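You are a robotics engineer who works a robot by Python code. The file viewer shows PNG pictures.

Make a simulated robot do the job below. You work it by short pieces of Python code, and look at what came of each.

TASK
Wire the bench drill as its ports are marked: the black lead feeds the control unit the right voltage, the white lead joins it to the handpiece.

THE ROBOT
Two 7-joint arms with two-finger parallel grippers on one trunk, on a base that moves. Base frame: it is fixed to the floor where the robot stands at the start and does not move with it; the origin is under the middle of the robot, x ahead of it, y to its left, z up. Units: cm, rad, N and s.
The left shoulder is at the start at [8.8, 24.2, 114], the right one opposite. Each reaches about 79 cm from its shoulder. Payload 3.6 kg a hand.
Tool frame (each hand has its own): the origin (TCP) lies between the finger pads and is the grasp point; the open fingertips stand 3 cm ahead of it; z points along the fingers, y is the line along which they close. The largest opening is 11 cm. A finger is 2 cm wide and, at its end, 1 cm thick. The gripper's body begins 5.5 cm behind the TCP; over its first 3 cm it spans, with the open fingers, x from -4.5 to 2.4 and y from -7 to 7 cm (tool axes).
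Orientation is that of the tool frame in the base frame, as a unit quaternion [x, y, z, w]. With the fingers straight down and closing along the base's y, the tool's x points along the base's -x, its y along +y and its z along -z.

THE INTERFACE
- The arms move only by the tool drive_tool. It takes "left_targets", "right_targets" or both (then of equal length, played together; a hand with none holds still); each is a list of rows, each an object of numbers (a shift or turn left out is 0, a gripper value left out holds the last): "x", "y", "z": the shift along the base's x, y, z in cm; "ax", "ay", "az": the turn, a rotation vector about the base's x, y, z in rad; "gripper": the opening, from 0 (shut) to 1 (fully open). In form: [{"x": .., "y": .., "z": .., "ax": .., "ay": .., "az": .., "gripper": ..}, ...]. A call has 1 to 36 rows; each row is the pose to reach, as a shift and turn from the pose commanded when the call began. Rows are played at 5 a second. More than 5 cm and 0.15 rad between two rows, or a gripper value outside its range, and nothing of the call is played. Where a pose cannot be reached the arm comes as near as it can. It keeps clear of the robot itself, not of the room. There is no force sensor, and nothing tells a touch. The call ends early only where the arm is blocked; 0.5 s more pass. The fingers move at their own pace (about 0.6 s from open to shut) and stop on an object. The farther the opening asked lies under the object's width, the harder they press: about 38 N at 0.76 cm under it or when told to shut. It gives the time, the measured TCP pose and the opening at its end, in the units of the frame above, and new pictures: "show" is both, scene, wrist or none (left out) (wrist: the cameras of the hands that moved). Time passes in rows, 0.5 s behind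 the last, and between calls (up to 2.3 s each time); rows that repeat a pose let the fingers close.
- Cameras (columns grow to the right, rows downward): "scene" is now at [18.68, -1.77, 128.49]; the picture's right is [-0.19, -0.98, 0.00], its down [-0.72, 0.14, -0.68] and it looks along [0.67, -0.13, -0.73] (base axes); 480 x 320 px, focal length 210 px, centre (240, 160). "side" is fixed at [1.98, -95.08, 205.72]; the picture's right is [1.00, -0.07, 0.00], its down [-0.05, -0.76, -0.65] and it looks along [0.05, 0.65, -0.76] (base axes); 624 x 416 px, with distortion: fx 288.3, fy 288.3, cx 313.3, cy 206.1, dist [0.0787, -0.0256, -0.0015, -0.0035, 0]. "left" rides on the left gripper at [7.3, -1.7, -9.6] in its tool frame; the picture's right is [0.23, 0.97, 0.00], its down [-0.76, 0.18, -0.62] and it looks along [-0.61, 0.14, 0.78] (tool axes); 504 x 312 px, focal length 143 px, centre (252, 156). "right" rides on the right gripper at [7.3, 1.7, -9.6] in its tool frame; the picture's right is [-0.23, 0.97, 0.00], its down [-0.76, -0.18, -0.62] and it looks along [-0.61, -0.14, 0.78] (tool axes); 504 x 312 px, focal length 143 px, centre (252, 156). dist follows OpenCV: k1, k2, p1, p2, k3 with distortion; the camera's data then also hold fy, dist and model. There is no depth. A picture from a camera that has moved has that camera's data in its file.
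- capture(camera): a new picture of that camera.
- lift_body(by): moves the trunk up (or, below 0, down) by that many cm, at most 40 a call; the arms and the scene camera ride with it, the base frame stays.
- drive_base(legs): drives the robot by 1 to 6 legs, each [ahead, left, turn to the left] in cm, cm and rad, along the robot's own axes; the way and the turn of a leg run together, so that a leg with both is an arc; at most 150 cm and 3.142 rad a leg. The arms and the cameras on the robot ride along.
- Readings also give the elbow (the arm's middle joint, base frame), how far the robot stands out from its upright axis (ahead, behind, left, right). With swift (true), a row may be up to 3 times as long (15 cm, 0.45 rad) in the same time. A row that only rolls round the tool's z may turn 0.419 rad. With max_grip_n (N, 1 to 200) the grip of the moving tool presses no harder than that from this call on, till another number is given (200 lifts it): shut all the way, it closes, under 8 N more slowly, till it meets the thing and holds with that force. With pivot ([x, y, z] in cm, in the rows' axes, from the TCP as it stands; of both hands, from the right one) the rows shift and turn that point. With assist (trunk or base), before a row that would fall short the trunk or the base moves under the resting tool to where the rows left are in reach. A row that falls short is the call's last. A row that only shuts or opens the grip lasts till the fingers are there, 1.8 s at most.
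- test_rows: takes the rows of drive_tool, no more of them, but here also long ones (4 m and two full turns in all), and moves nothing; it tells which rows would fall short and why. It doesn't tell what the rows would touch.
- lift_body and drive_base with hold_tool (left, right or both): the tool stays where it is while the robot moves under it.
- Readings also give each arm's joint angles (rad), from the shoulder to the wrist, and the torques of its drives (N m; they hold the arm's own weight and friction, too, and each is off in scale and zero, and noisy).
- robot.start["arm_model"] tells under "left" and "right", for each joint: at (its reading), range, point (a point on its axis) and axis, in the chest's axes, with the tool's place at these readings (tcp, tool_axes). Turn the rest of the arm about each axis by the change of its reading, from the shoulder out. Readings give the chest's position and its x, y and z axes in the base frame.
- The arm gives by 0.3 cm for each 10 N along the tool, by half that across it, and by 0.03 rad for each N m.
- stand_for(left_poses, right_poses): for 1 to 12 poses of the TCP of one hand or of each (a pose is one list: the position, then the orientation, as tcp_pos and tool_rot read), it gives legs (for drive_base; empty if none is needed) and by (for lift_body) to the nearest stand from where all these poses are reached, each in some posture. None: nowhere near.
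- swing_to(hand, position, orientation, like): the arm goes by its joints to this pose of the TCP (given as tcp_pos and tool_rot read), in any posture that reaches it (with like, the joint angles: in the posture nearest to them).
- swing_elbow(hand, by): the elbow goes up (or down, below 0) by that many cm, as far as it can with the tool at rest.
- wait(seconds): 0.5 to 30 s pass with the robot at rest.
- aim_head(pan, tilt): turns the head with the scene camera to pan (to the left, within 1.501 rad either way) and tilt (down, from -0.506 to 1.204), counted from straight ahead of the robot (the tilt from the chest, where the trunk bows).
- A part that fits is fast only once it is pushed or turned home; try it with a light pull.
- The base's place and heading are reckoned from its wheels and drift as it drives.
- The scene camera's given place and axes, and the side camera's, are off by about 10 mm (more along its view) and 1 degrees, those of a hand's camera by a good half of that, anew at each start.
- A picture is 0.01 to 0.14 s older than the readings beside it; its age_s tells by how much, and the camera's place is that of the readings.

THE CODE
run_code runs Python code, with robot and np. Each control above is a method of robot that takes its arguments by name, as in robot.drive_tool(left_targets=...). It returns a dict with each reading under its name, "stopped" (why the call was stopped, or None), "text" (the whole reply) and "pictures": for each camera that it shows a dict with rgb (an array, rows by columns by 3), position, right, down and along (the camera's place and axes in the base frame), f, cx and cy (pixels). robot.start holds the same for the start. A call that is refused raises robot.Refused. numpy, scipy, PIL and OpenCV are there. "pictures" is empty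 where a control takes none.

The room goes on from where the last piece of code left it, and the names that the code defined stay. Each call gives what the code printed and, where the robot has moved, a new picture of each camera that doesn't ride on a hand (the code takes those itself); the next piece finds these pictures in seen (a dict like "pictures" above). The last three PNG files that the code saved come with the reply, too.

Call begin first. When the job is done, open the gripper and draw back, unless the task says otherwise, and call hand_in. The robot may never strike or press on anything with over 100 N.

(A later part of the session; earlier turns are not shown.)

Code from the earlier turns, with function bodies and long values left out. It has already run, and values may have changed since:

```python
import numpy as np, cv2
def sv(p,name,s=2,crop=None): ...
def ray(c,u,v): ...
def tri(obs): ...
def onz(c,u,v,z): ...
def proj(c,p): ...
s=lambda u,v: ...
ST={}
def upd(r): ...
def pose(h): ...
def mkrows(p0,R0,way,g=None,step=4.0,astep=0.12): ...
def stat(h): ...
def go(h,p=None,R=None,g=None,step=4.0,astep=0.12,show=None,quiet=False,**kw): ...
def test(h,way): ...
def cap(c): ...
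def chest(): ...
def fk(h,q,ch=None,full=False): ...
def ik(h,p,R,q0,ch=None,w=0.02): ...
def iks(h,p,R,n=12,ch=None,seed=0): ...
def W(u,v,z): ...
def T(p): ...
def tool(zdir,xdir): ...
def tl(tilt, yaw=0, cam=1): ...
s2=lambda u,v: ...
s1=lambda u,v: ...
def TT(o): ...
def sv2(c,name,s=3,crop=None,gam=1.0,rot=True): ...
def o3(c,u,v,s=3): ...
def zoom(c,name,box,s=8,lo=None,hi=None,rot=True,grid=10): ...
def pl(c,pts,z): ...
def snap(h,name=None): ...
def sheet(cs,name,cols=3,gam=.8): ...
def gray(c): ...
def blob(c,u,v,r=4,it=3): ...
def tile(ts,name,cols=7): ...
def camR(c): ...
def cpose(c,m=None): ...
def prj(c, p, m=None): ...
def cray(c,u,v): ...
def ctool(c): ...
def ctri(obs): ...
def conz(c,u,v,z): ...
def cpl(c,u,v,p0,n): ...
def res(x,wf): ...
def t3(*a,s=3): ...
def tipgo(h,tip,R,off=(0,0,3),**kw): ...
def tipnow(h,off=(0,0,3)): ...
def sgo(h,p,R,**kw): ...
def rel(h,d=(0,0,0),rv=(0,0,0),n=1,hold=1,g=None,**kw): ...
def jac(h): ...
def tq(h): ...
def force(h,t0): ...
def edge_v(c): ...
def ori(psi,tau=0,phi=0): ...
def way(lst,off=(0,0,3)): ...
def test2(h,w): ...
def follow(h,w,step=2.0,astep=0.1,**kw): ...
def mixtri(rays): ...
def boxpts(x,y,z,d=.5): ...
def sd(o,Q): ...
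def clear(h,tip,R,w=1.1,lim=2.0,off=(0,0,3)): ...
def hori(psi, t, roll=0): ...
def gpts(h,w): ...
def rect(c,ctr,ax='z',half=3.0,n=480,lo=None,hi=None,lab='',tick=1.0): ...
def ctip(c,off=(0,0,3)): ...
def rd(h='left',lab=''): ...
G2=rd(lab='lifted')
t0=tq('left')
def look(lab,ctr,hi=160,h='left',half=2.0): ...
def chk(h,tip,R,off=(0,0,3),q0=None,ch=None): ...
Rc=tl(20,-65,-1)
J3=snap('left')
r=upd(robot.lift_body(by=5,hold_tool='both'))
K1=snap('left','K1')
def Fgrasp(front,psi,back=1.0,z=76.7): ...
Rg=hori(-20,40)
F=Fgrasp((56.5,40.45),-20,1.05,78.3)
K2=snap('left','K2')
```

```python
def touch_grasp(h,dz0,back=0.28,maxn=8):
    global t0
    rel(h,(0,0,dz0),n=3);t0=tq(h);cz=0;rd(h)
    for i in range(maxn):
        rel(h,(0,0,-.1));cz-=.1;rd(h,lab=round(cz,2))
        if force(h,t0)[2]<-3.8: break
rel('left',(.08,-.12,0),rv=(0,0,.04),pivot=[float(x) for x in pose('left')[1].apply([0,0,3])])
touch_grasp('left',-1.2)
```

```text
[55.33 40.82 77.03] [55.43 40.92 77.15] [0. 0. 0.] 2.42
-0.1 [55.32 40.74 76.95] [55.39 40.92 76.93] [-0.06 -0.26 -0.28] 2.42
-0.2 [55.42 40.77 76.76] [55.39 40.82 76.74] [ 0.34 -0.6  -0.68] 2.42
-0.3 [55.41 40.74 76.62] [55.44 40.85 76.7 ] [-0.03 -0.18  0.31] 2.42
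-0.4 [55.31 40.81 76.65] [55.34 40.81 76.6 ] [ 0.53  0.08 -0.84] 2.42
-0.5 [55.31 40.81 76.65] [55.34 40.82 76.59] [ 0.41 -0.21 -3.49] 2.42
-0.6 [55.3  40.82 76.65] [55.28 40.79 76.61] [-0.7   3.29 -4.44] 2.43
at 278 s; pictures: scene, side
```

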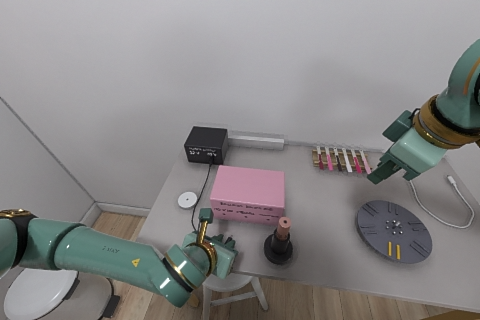

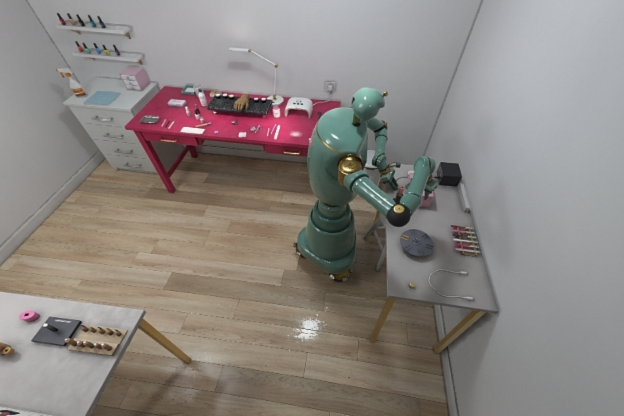

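```python
rel('left',(0.08,0,.3));rd()
rel('left',g=0,hold=6,max_grip_n=15);rd(lab='closed')
rel('left',g=0,hold=3,max_grip_n=200);G1=rd(lab='full')
rel('left',(0,0,2.6),n=4);G2b=rd(lab='lifted')
tile([rect(G1,(55.5,41,76.55)),zoom(G2,None,(228,165,268,205),12),zoom(G2b,None,(228,165,268,205),12)],'a.png',3)
Rs=tl(-5,0,-1)
for Rs_,tp in[(tl(-5,0,-1),(74.8,39.5,80)),(tl(-5,0,1),(74.8,39.5,80)),(hori(0,-4,-15),(74.8,42,80.3))]:
    print(clear('right',tp,Rs_,8 if tp[1]<41 else 0));chk('right',tp,Rs_)
```

```text
[55.42 40.67 76.67] [55.45 40.88 76.73] [ 1.22 -0.45  0.03] 2.45
closed [55.42 40.71 76.72] [55.46 40.92 76.76] [ 0.94 -0.44 -0.67] 1.15
full [55.4  40.68 76.72] [55.46 40.95 76.79] [ 0.66  1.29 -0.13] 1.1
lifted [55.41 40.86 79.36] [55.65 40.94 79.24] [ 1.73 -0.78 -0.28] 1.1
[(0.4, 'fing', 'pink')]
(74.8, 39.5, 80) [ 1.47 -0.38 -1.57  0.32  1.93 -1.63  1.2 ] 1.49 0.069 elbow [ 51.4   21.6  108.61]
[(0.4, 'fing', 'pink')]
(74.8, 39.5, 80) [ 1.47 -0.38 -1.56  0.32  1.93 -1.63 -1.94] 1.48 0.069 elbow [ 51.39  21.6  108.59]
[(0.4, 'fing', 'pink'), (1.71, 'body', 'pink')]
(74.8, 42, 80.3) [ 1.45 -0.38 -1.46  0.24  1.98 -1.49 -2.15] 0.48 0.021 elbow [ 51.33  21.58 108.33]
at 283 s; pictures: scene, side, a.png
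```

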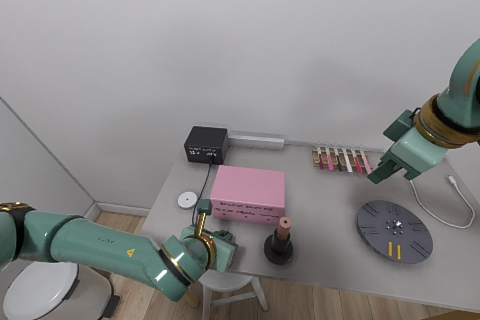

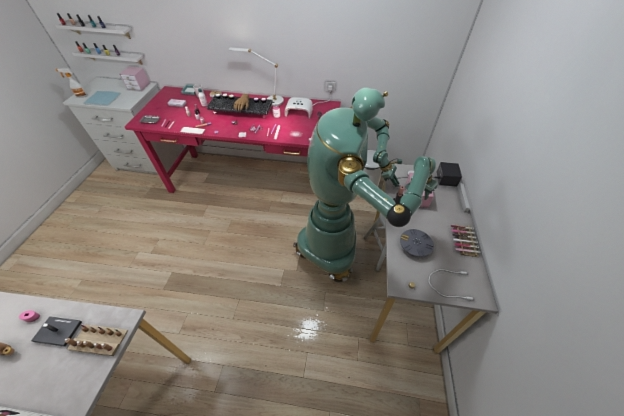

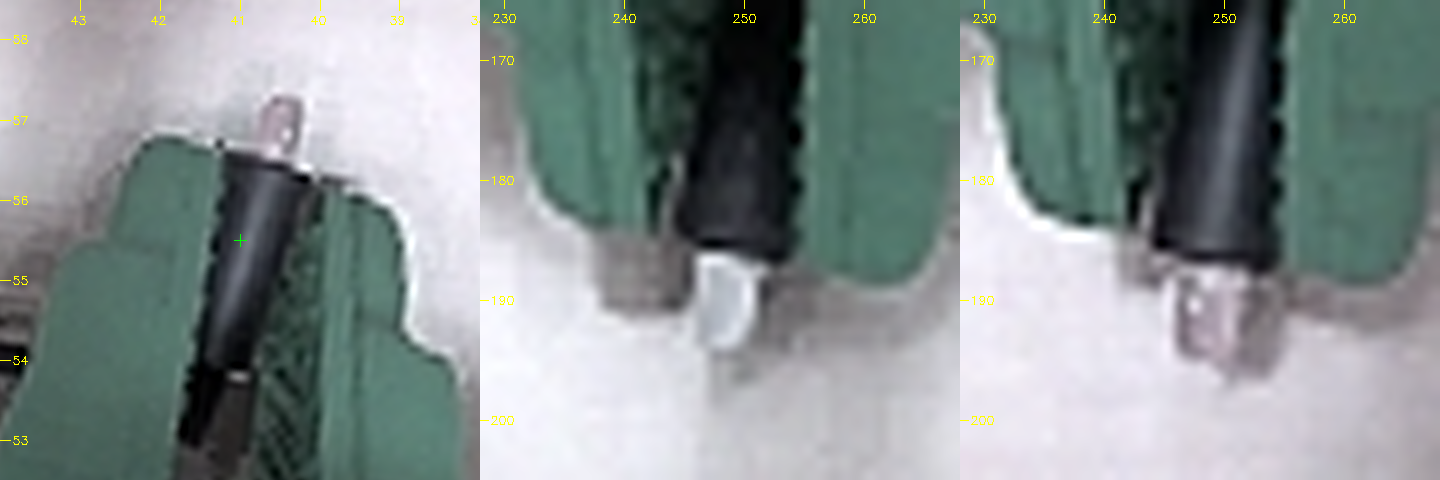

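```python
PIN=np.array([1.34,0,4.31])+0.06*np.array([.766,0,.643]);Ri=hori(0,40)
print(clear('left',(62.4,42.6,79.25),Ri,1.1,off=PIN))
follow('left',way([((58.5,42,79.25),hori(-8,40)),((59.9,42.58,79.25),Ri)],PIN),step=.6,astep=.05)
upd(robot.wait(seconds=.5));t0=tq('left');H2=snap('left','H2');print(tipnow('left',PIN),ctip(H2,PIN))
tile([rect(H2,(61.5,42.6,78.5),'u',3.5),rect(H2,(60.8,42.6,79.25),'z',2.0,tick=.5)],'a.png',2)
```

```text
[(0.21, 'fing', 'pink')]
2 every row is in reach
left [57.97 42.6  79.31] 1.1 [0.873, 0.621, -1.496, 2.279, 0.735, -2.049, -0.942]
[59.91 42.57 79.22] [59.97 42.54 79.24]
at 285 s; pictures: scene, side, a.png
```

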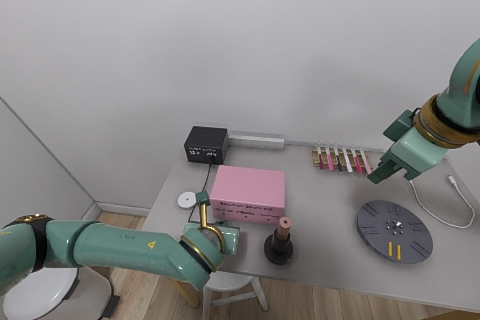

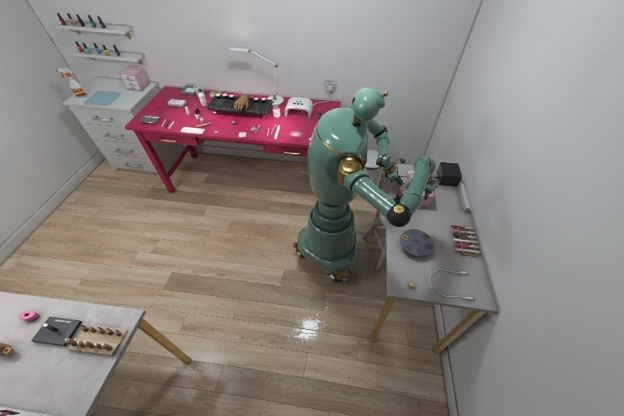

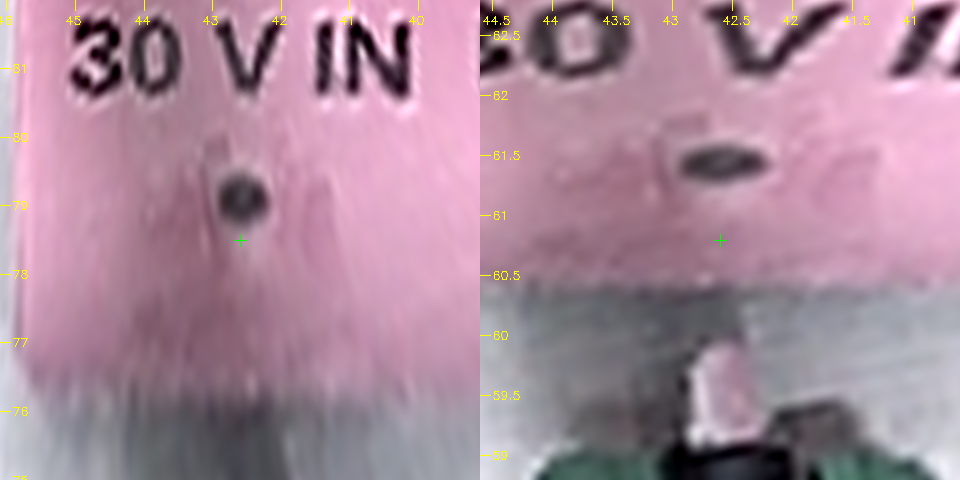

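```python
ims=[];ctr=(61.2,42.6,79.25)
rel('left',(1.2,.04,0),n=3);ims.append(look('pre',ctr,200));cu=0
for i in range(7):
    rel('left',(.15,0,0));cu+=.15;ims.append(look(round(cu,2),ctr,200))
    if force('left',t0)[0]>8: break
tile(ims,'a.png',4)
```

```text
pre [61.23 42.59 79.09] [61.3  42.66 79.16] [ 1.89 -2.13 -1.22] 1.1
0.15 [61.29 42.63 79.12] [61.34 42.6  79.14] [ 2.02 -1.81 -1.23] 1.1
0.3 [61.44 42.6  79.13] [61.46 42.71 79.22] [ 1.64 -0.61 -0.69] 1.1
0.45 [61.64 42.62 79.15] [61.62 42.64 79.25] [ 2.88 -0.04  0.07] 1.1
0.6 [61.72 42.55 79.23] [61.59 42.62 79.17] [ 5.48 -1.81  0.18] 1.1
0.75 [61.74 42.64 79.18] [61.67 42.69 79.32] [ 6.2  -0.44  1.46] 1.1
0.9 [61.81 42.57 79.23] [61.88 42.62 79.11] [ 6.46 -1.14 -0.44] 1.1
1.05 [61.91 42.57 79.14] [61.88 42.54 79.19] [ 8.46 -0.68  0.08] 1.1
at 290 s; pictures: scene, side, a.png
```

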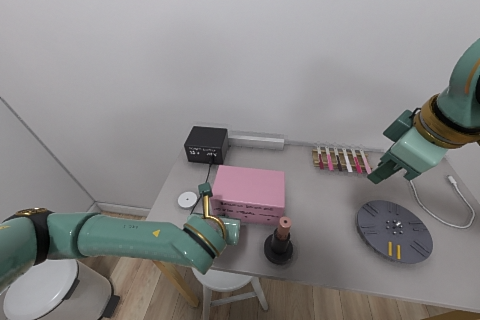

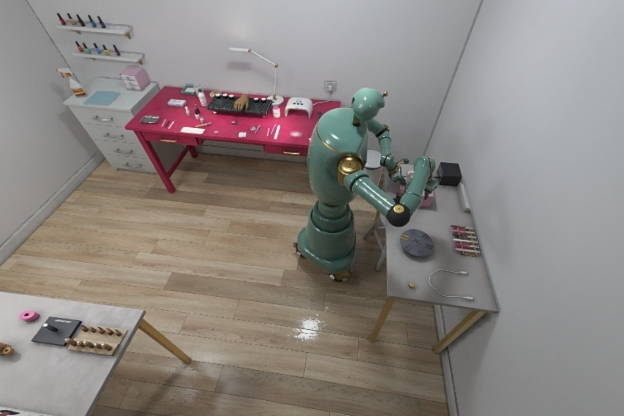

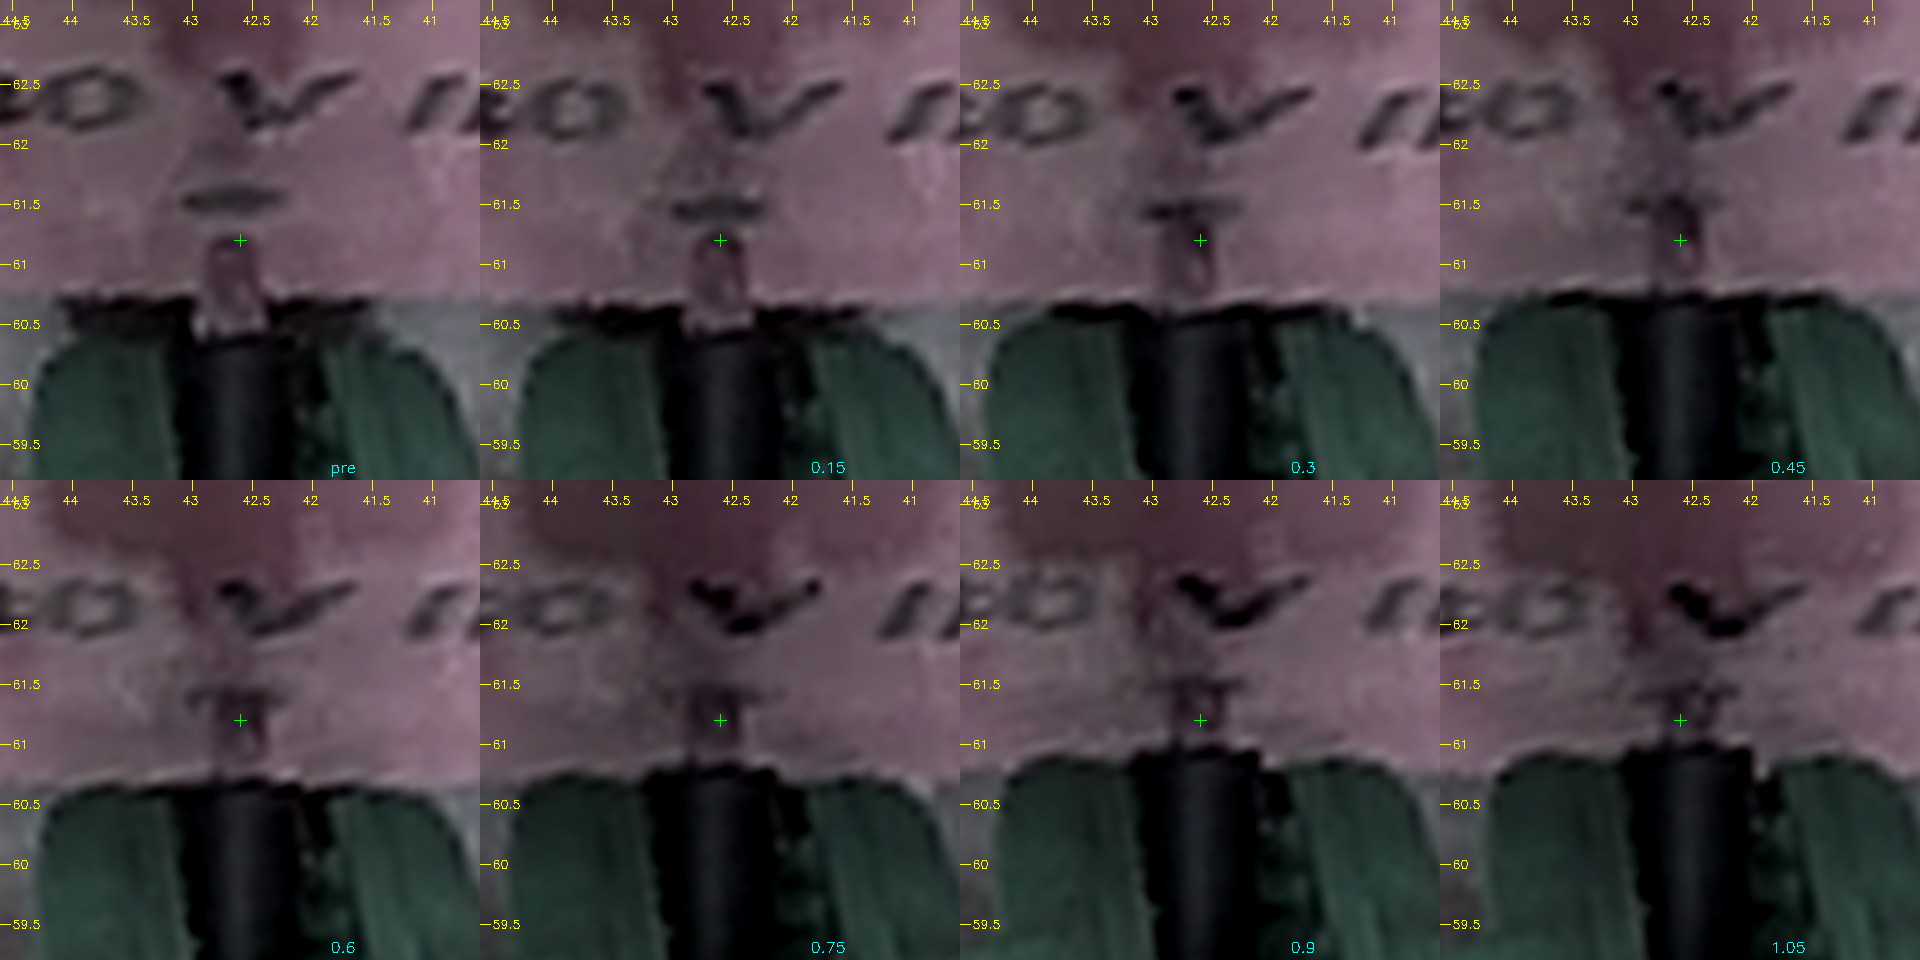

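```python
ims=[]
for i in range(8):
    rel('left',(.15,0,0));cu+=.15;ims.append(look(round(cu,2),(61.7,42.6,79.25),200))
    if force('left',t0)[0]>19 or tipnow('left',PIN)[0]>62.75: break
tile(ims,'a.png',4)
```

```text
1.2 [61.93 42.53 79.15] [62.25 42.65 79.23] [ 9.57 -1.44  0.  ] 1.1
1.35 [62.2  42.72 79.25] [62.36 42.8  79.28] [ 9.55 -4.3   1.02] 1.1
1.5 [62.38 42.63 79.28] [62.47 42.66 79.2 ] [ 8.74 -3.19  2.41] 1.1
1.65 [62.67 42.71 79.18] [62.66 42.83 79.22] [ 8.68 -3.23  1.94] 1.1
1.8 [62.73 42.71 79.32] [62.77 42.82 79.21] [12.31 -7.11 -1.16] 1.1
1.95 [62.89 42.73 79.23] [62.93 42.82 79.23] [ 9.44 -5.63  1.37] 1.1
at 293 s; pictures: scene, side, a.png
```

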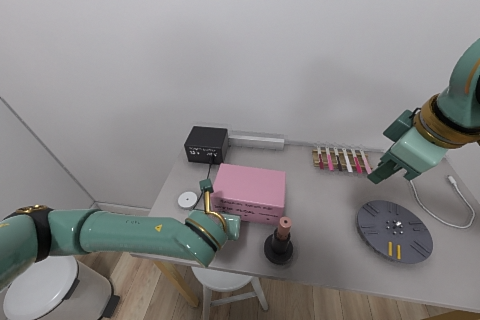

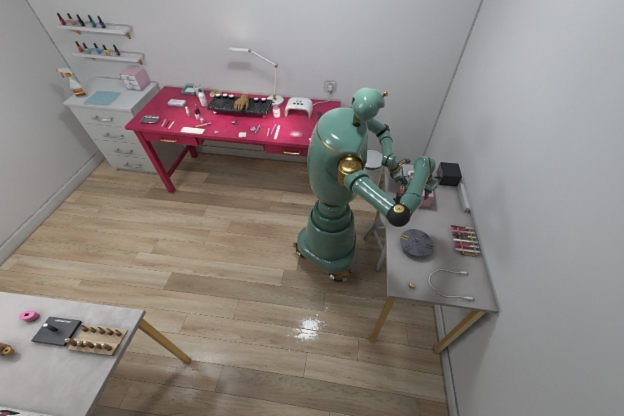

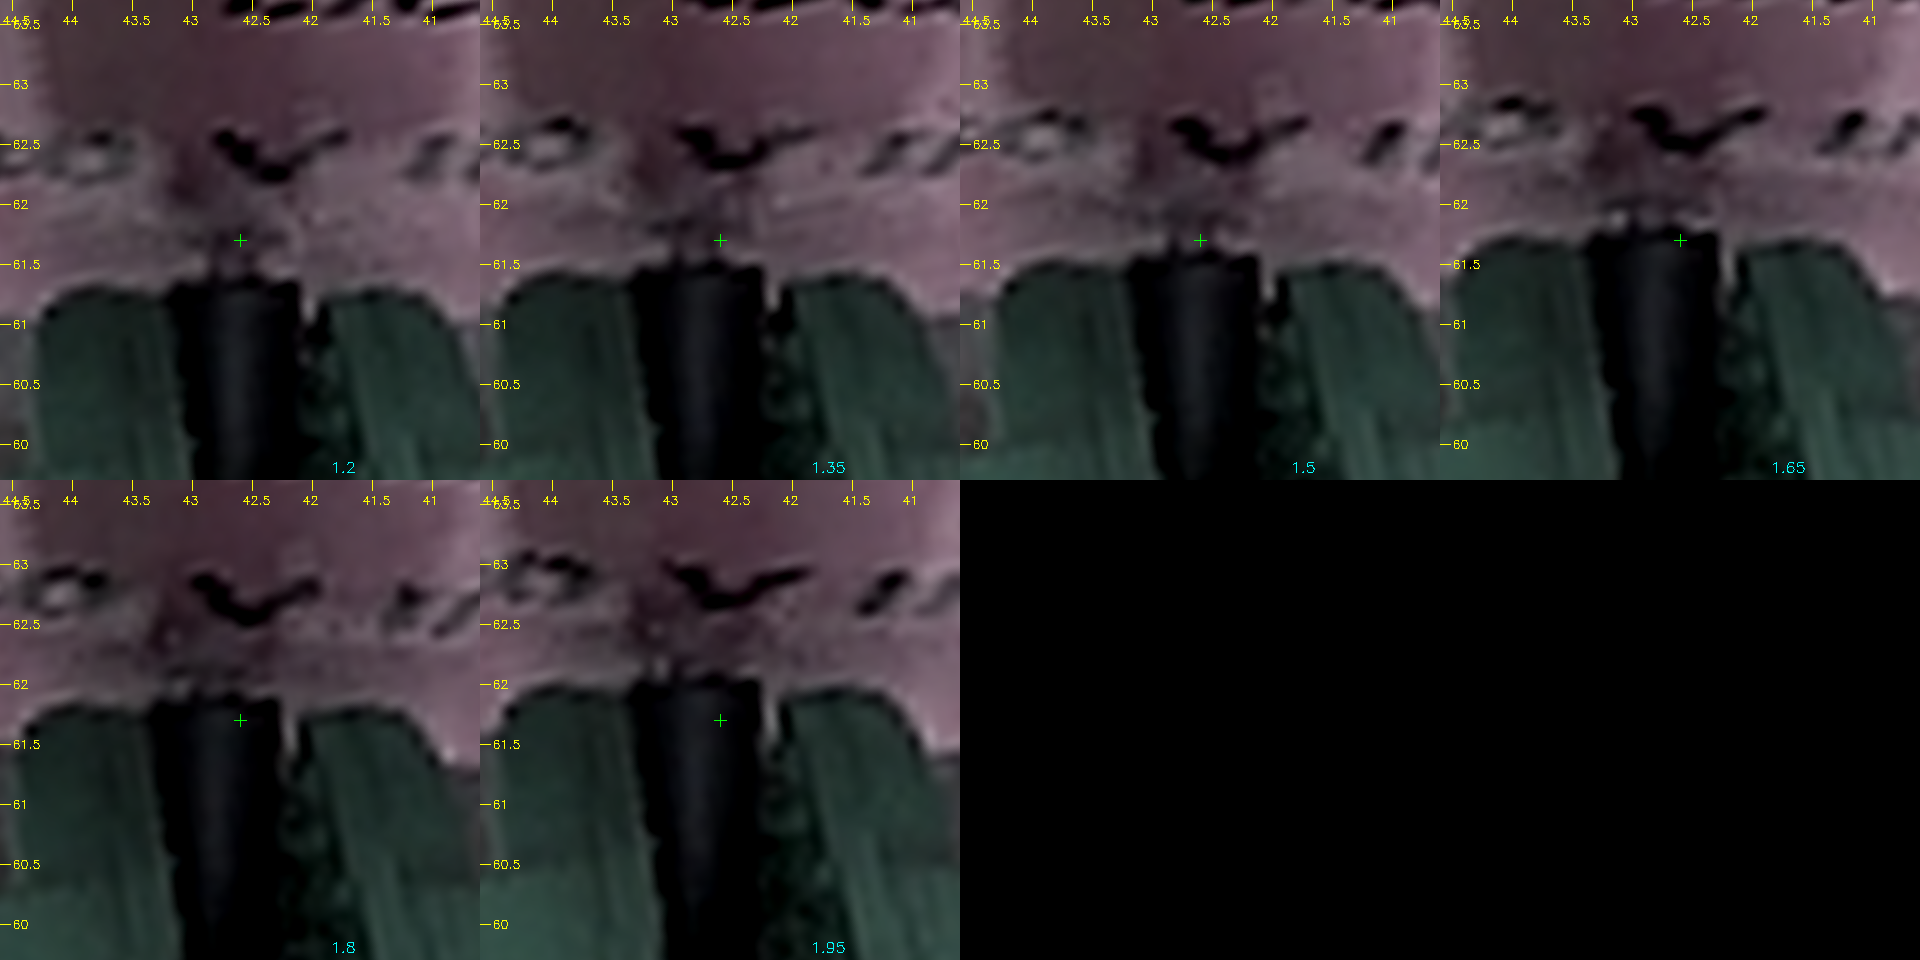

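```python
rel('left',(-.3,0,0));cu-=.3;look('eased',ctr)
from scipy.spatial import cKDTree
def hands_gap(tipR,RR,w=4,off=(0,0,3)):
    pl_,Rl=pose('left');A=np.vstack(list(gpts('left',1.1).values()));A=pl_+Rl.apply(A)
    B=np.vstack(list(gpts('right',w).values()));B=W(*tipR)-RR.apply(off)+RR.apply(B)
    return round(float(cKDTree(A).query(B)[0].min()),1)
for tp,Rr in[((67,37,86.05),ori(55,25,55)),((67,37,86.05),ori(235,25,55)),((67.5,37,85.9),ori(70,18,70)),((67.5,37,85.9),ori(250,18,70))]:
    print(clear('right',tp,Rr,4,lim=5),hands_gap(tp,Rr));chk('right',tp,Rr)
stat('right')
```

```text
eased [62.89 42.74 79.23] [62.89 42.77 79.23] [ 7.38 -7.55 -0.34] 1.1
[(0.08, 'fing', 'pink')] 4.0
(67, 37, 86.05) [ 2.21 -0.1  -2.55  1.61  2.69 -0.27  2.98] 0.72 0.131 elbow [ 53.21  11.84 127.49]
[(0.08, 'fing', 'pink'), (1.96, 'cam', 'hp')] 4.0
(67, 37, 86.05) [ 1.41  0.27 -1.48  1.68  1.47 -1.43  0.87] 0.0 0.0 elbow [ 53.65   1.56 106.02]
[(0.04, 'fing', 'pink')] 4.5
(67.5, 37, 85.9) [ 2.19 -0.15 -2.53  1.51  2.62 -0.49  2.98] 0.0 0.001 elbow [ 53.09  13.64 126.93]
[(0.04, 'fing', 'pink'), (4.66, 'cam', 'hp')] 4.5
(67.5, 37, 85.9) [ 1.44  0.2  -1.46  1.51  1.7  -1.52  0.51] 0.0 0.0 elbow [ 54.31   3.77 106.98]
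right tcp [ 62.29  -1.49 103.24] rot [-0.32  0.94 -0.03  0.13] open 2.68 elb [40.66, -25.37, 117.28] q [1.785, 0.937, -1.417, 2.194, 2.093, -1.88, 0.976]
at 293 s; pictures: scene, side
```

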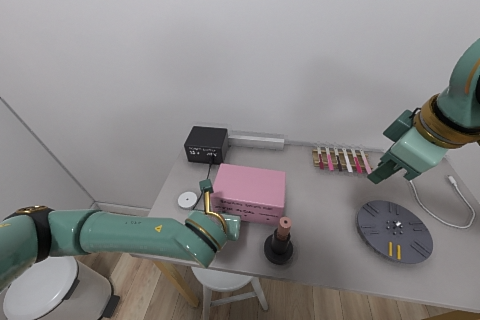

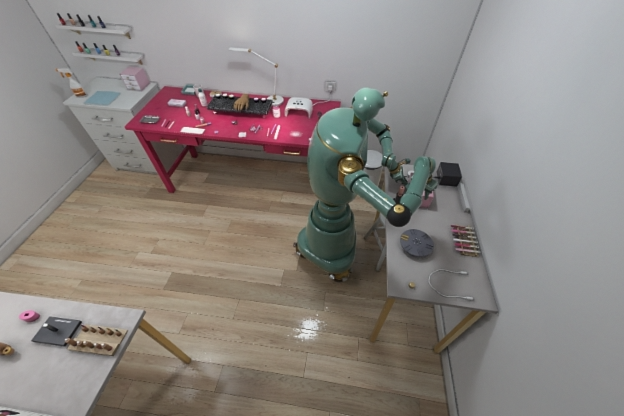

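```python
tL=t0.copy()
rel('left',(-.1,.12,0));look('eased',ctr)
Rr=ori(255,18,75)
follow('right',way([((68,22,97),Rr),((68.5,37,92),Rr),((68.5,37,86.6),Rr)]),step=2.0)
rel('right',g=0.36,hold=2);tR=tq('right');print(tipnow('right'))
for i in range(14):
    rel('right',(0,0,-.15));F=force('right',tR);print(tipnow('right'),F)
    if F[2]<-19: break
t0=tL;tile([look('held',(61.7,42.6,79.25),200)],'a.png',1)
```

```text
eased [62.88 42.73 79.22] [62.87 42.83 79.25] [-1.23 -1.49 -0.57] 1.1
3 every row is in reach
right [68.55 37.27 86.34] 2.68 [1.431, 0.176, -1.414, 1.433, 1.742, -1.559, 0.367]
[68.59 37.18 86.34]
[68.48 37.17 86.36] [-2.27 -2.47 -0.48]
[68.47 37.19 86.34] [-1.23 -2.07 -4.61]
[68.48 37.18 86.34] [-0.98 -4.4  -7.05]
[68.47 37.17 86.34] [  1.33  -2.72 -12.72]
[68.47 37.18 86.35] [  2.15  -2.18 -18.02]
[68.47 37.18 86.35] [  3.65  -0.1  -19.98]
held [62.88 42.74 79.24] [62.91 42.78 79.19] [-2.4  -2.01 -1.01] 1.1
at 302 s; pictures: scene, side, a.png
```

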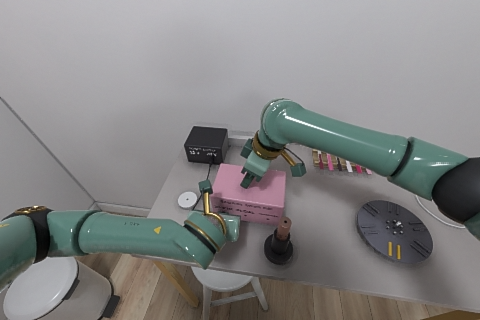

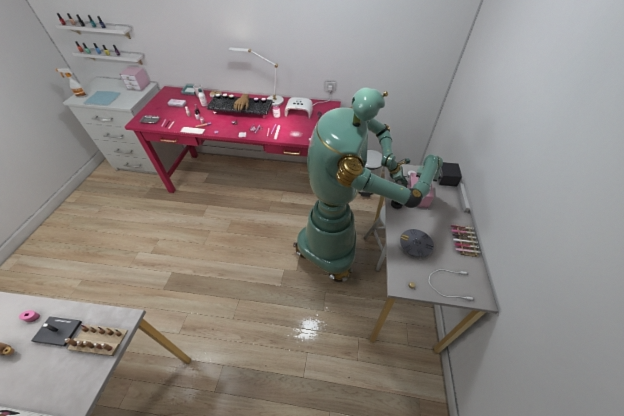

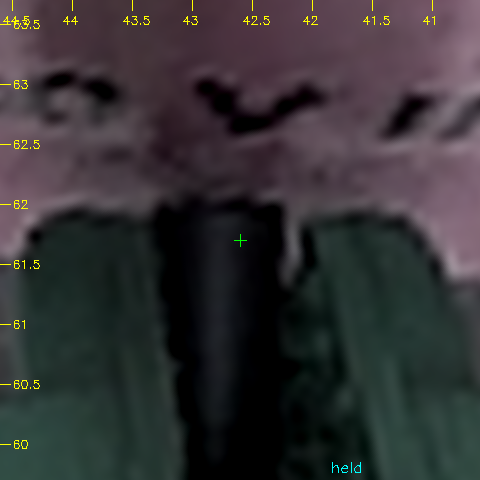

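```python
ims=[];cu=0
for i in range(10):
    rel('left',(.15,0,0));cu+=.15;ims.append(look(round(cu,2),(61.9,42.7,79.25),200))
    if force('left',t0)[0]>22 or tipnow('left',PIN)[0]>63.6: break
tile(ims,'a.png',4)
```

```text
0.15 [62.89 42.74 79.24] [62.88 42.75 79.2 ] [1.17 0.07 1.43] 1.1
0.3 [62.88 42.73 79.23] [62.88 42.75 79.2 ] [ 8.96 -4.88 -2.64] 1.1
0.45 [62.87 42.74 79.22] [62.92 42.8  79.19] [ 9.93 -4.39 -1.59] 1.1
0.6 [62.82 42.75 79.28] [62.86 42.83 79.15] [12.57 -3.55 -2.39] 1.1
0.75 [63.04 42.68 79.2 ] [62.95 42.74 79.27] [13.43 -4.58 -3.14] 1.1
0.9 [63.06 42.69 79.21] [62.94 42.83 79.24] [14.85 -3.36 -1.57] 1.1
1.05 [63.07 42.7  79.21] [62.95 42.83 79.23] [17.54 -3.85 -4.27] 1.1
1.2 [62.93 42.64 79.13] [63.14 42.77 79.23] [22.67 -7.99 -5.85] 1.1
at 306 s; pictures: scene, side, a.png
```

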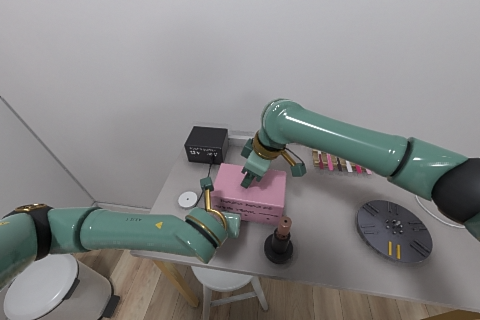

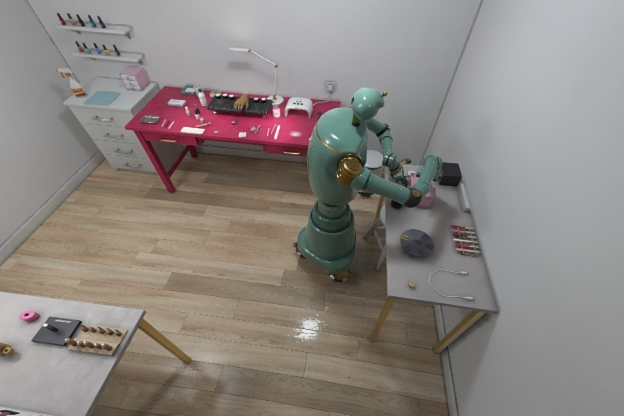

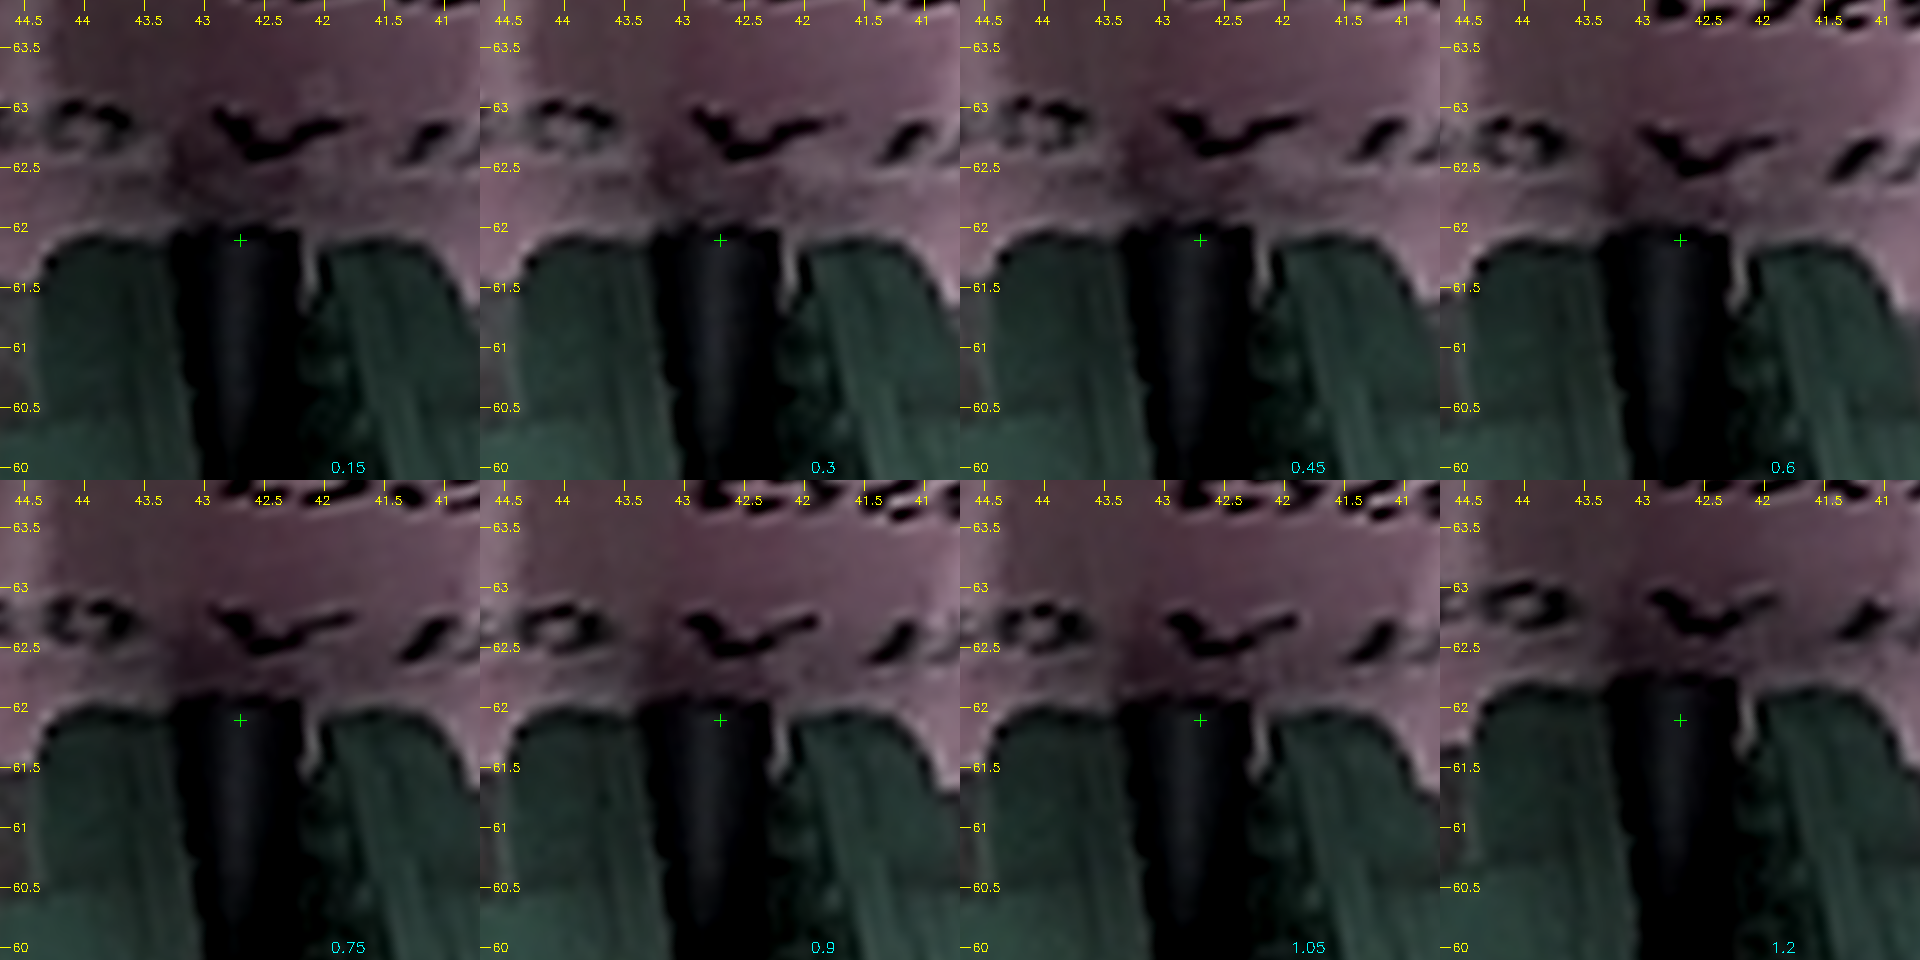

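```python
ims=[]
rel('left',(.2,0,0));cu+=.2;ims.append(look(round(cu,2),(61.9,42.7,79.25),200))
rel('left',(-1.1,0.05,0),n=3);cu-=1.1;ims.append(look(round(cu,2),(61.9,42.7,79.25),200))
rel('left',(-.25,0,0));cu-=.25;ims.append(look(round(cu,2),(61.9,42.7,79.25),200))
rel('left',(.35,0,0));cu+=.35;ims.append(look(round(cu,2),(61.9,42.7,79.25),200))
tile(ims,'a.png',4)
```

```text
1.4 [63.14 42.66 79.3 ] [63.25 42.84 79.15] [23.24 -7.3  -4.77] 1.1
0.3 [63.13 42.67 79.32] [63.23 42.83 79.21] [-1.27 -1.68  0.41] 1.1
0.05 [63.1  42.79 79.28] [63.31 42.81 79.17] [-5.16  1.33  1.96] 1.1
0.4 [63.1  42.79 79.27] [63.25 42.86 79.24] [-0.33  3.01  2.95] 1.1
at 308 s; pictures: scene, side, a.png
```

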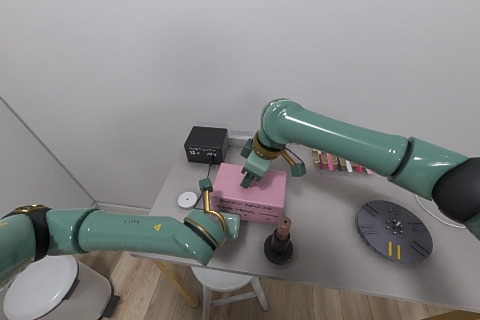

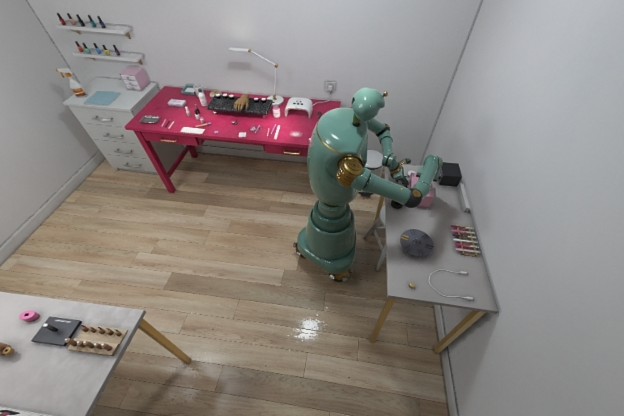

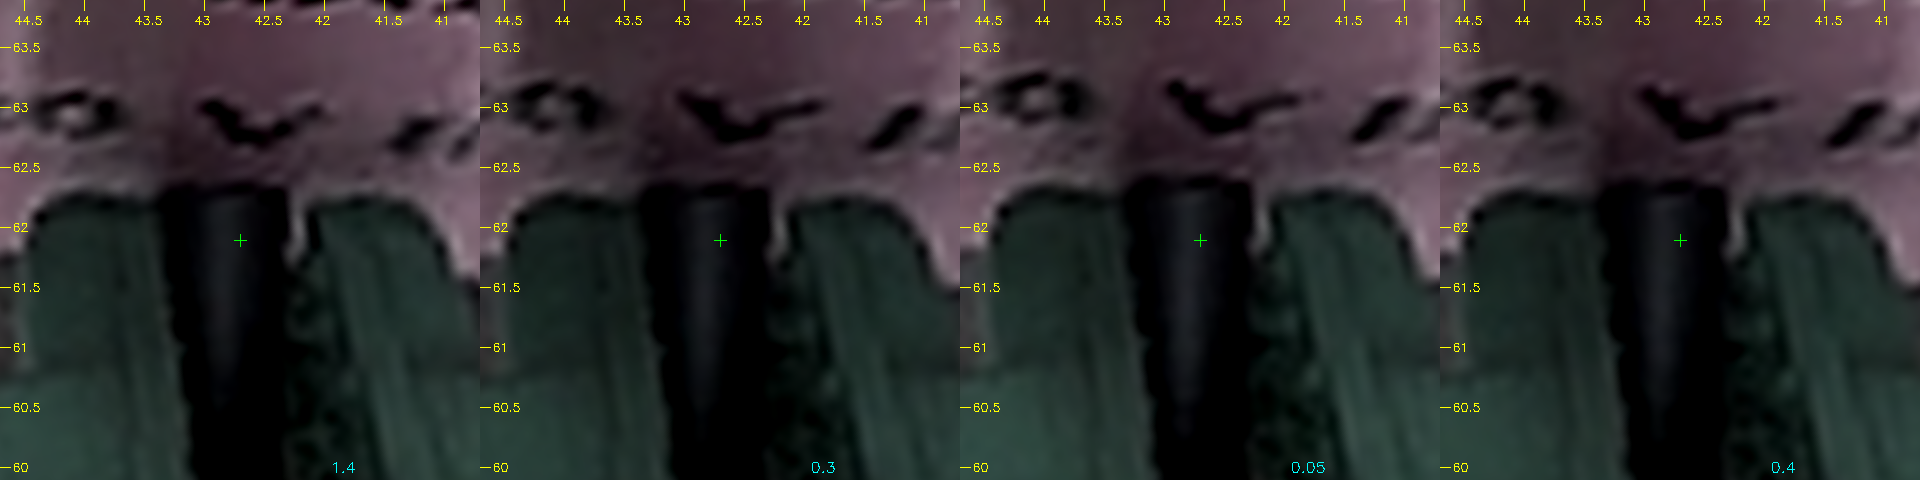

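```python
rel('left',g=0.2,hold=3);rel('left',(-1.2,0,4),n=5);c1=snap('left')
rel('right',(0,0,6),n=5)
follow('right',way([((68,20,98),Rr),((64,5,100),ori(200,15,20))]),step=3)
follow('left',way([((61,48,92),hori(0,20)),((62,50,92),hori(50,5)),((61.5,49.5,85),tl(10,-90,-1))]),step=2.5,astep=.12)
upd(robot.wait(seconds=.5));M1=snap('left','M1');sv2(c1,'a.png',2,rot=False);sv2(M1,'b.png',3,gam=.8);tile([rect(M1,(61.5,42.75,79.25),'v',3),rect(c1,(61,42.75,79.25),'z',3)],'c.png',2)
```

```text
3 every row is in reach
right [ 63.87   5.02 100.18] 3.9 [1.787, 1.112, -1.435, 2.112, 2.089, -1.815, 1.216]
4 every row is in reach
left [61.4  49.54 85.11] 2.22 [1.244, 0.848, -1.246, 1.97, 1.899, -1.794, 0.052]
at 322 s; pictures: scene, side, a.png, b.png, c.png
```

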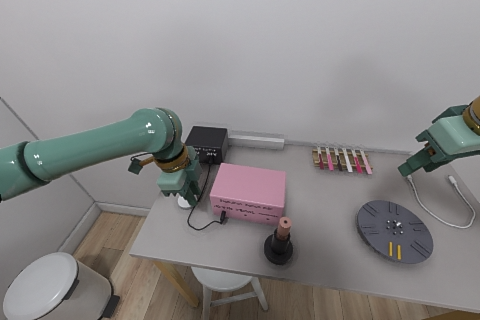

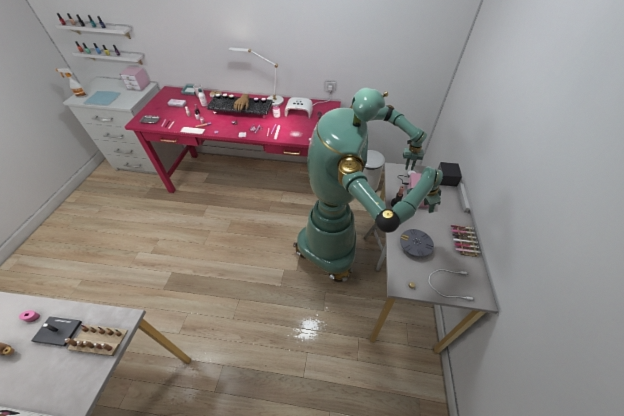

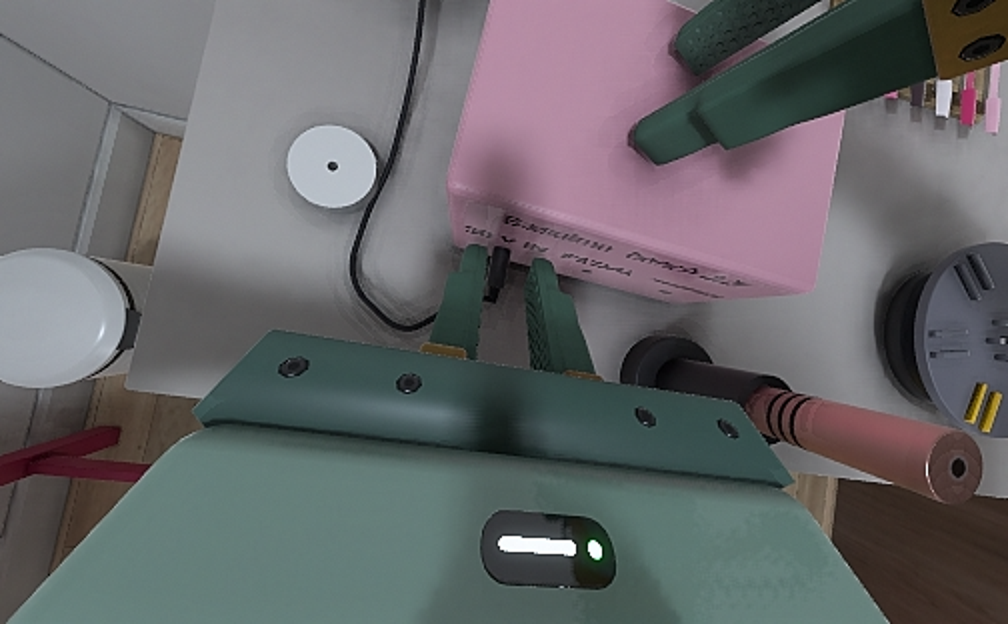

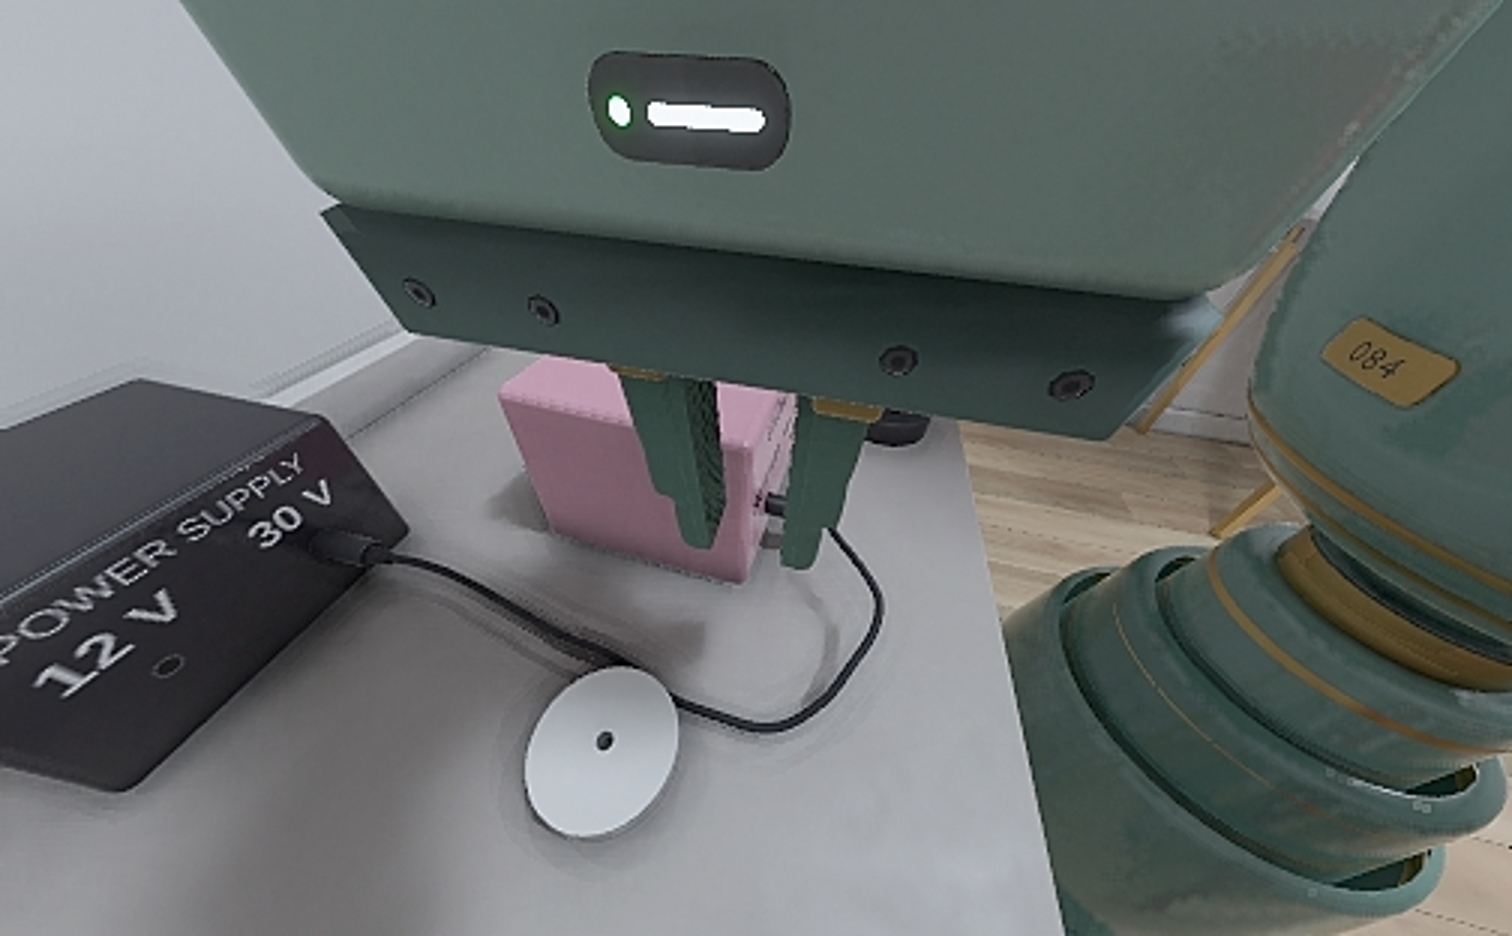

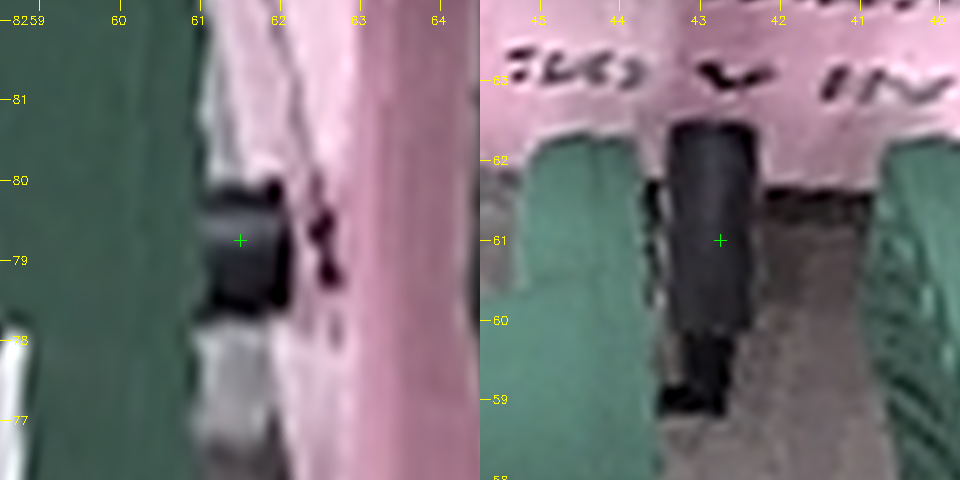

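```python
follow('left',way([((66,56,93),tl(10,-90,-1))]),step=3)
follow('right',way([((68,0,97),ori(190,25,10))]),step=3)
r=upd(robot.lift_body(by=-13,hold_tool='both'));print(r['stopped'],T(ST['chest position']))
Rp=ori(90,8,-60);print(T(Rp.apply([0,0,1])))
print(clear('left',(86.5,62.5,78.5),Rp,4.5))
test2('left',way([((84,63,93),Rp),((86.5,62.8,88),Rp),((86.5,62.5,78.5),Rp),((85.5,49.3,78.5),Rp)]))
```

```text
1 every row is in reach
left [66.16 56.13 92.9 ] 2.22 [1.426, 0.934, -1.189, 1.812, 2.171, -1.955, -0.086]
1 every row is in reach
right [68.01  0.03 96.69] 3.9 [1.627, 1.229, -1.401, 2.077, 1.751, -1.55, 1.141]
None [ 27.88  31.55 103.25]
[ 0.07 -0.12 -0.99]
[(1.19, 'fing', 'psu')]
4 every row is in reach
at 327 s; pictures: scene, side
```

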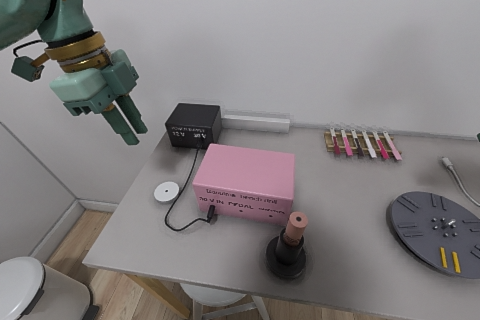

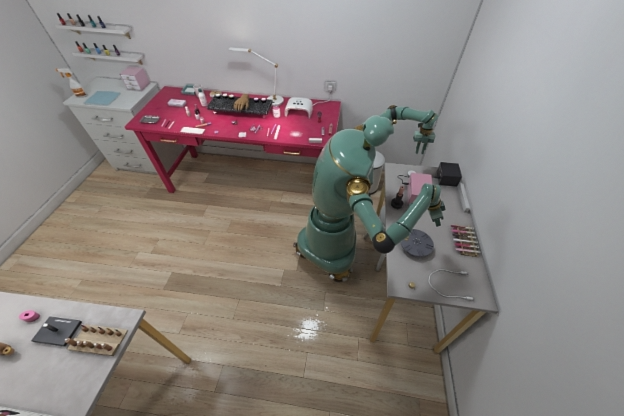

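```python
rel('left',g=0.45)
follow('left',way([((84,63,93),Rp),((86.6,62.8,88),Rp),((86.6,62.5,78.6),Rp)]),step=2.0)
t0=tq('left');rel('left',(0,-1.2,0),n=3);print(tipnow('left'),force('left',t0))
rel('left',(-.6,-6,0),n=14);print(tipnow('left'),force('left',t0))
c=snap('left');sv2(c,'a.png',2,gam=.7);sv(cap('scene'),'b.png',6,(130,80,310,250))
```

```text
3 every row is in reach
left [86.74 62.49 78.53] 4.99 [1.611, 0.565, -1.005, 0.941, 1.901, -2.021, -0.614]
[86.59 61.25 78.37] [ 3.63 -3.26 -0.48]
[86.   55.65 78.37] [ 3.22 -9.99 -1.55]
at 336 s; pictures: scene, side, a.png, b.png
```

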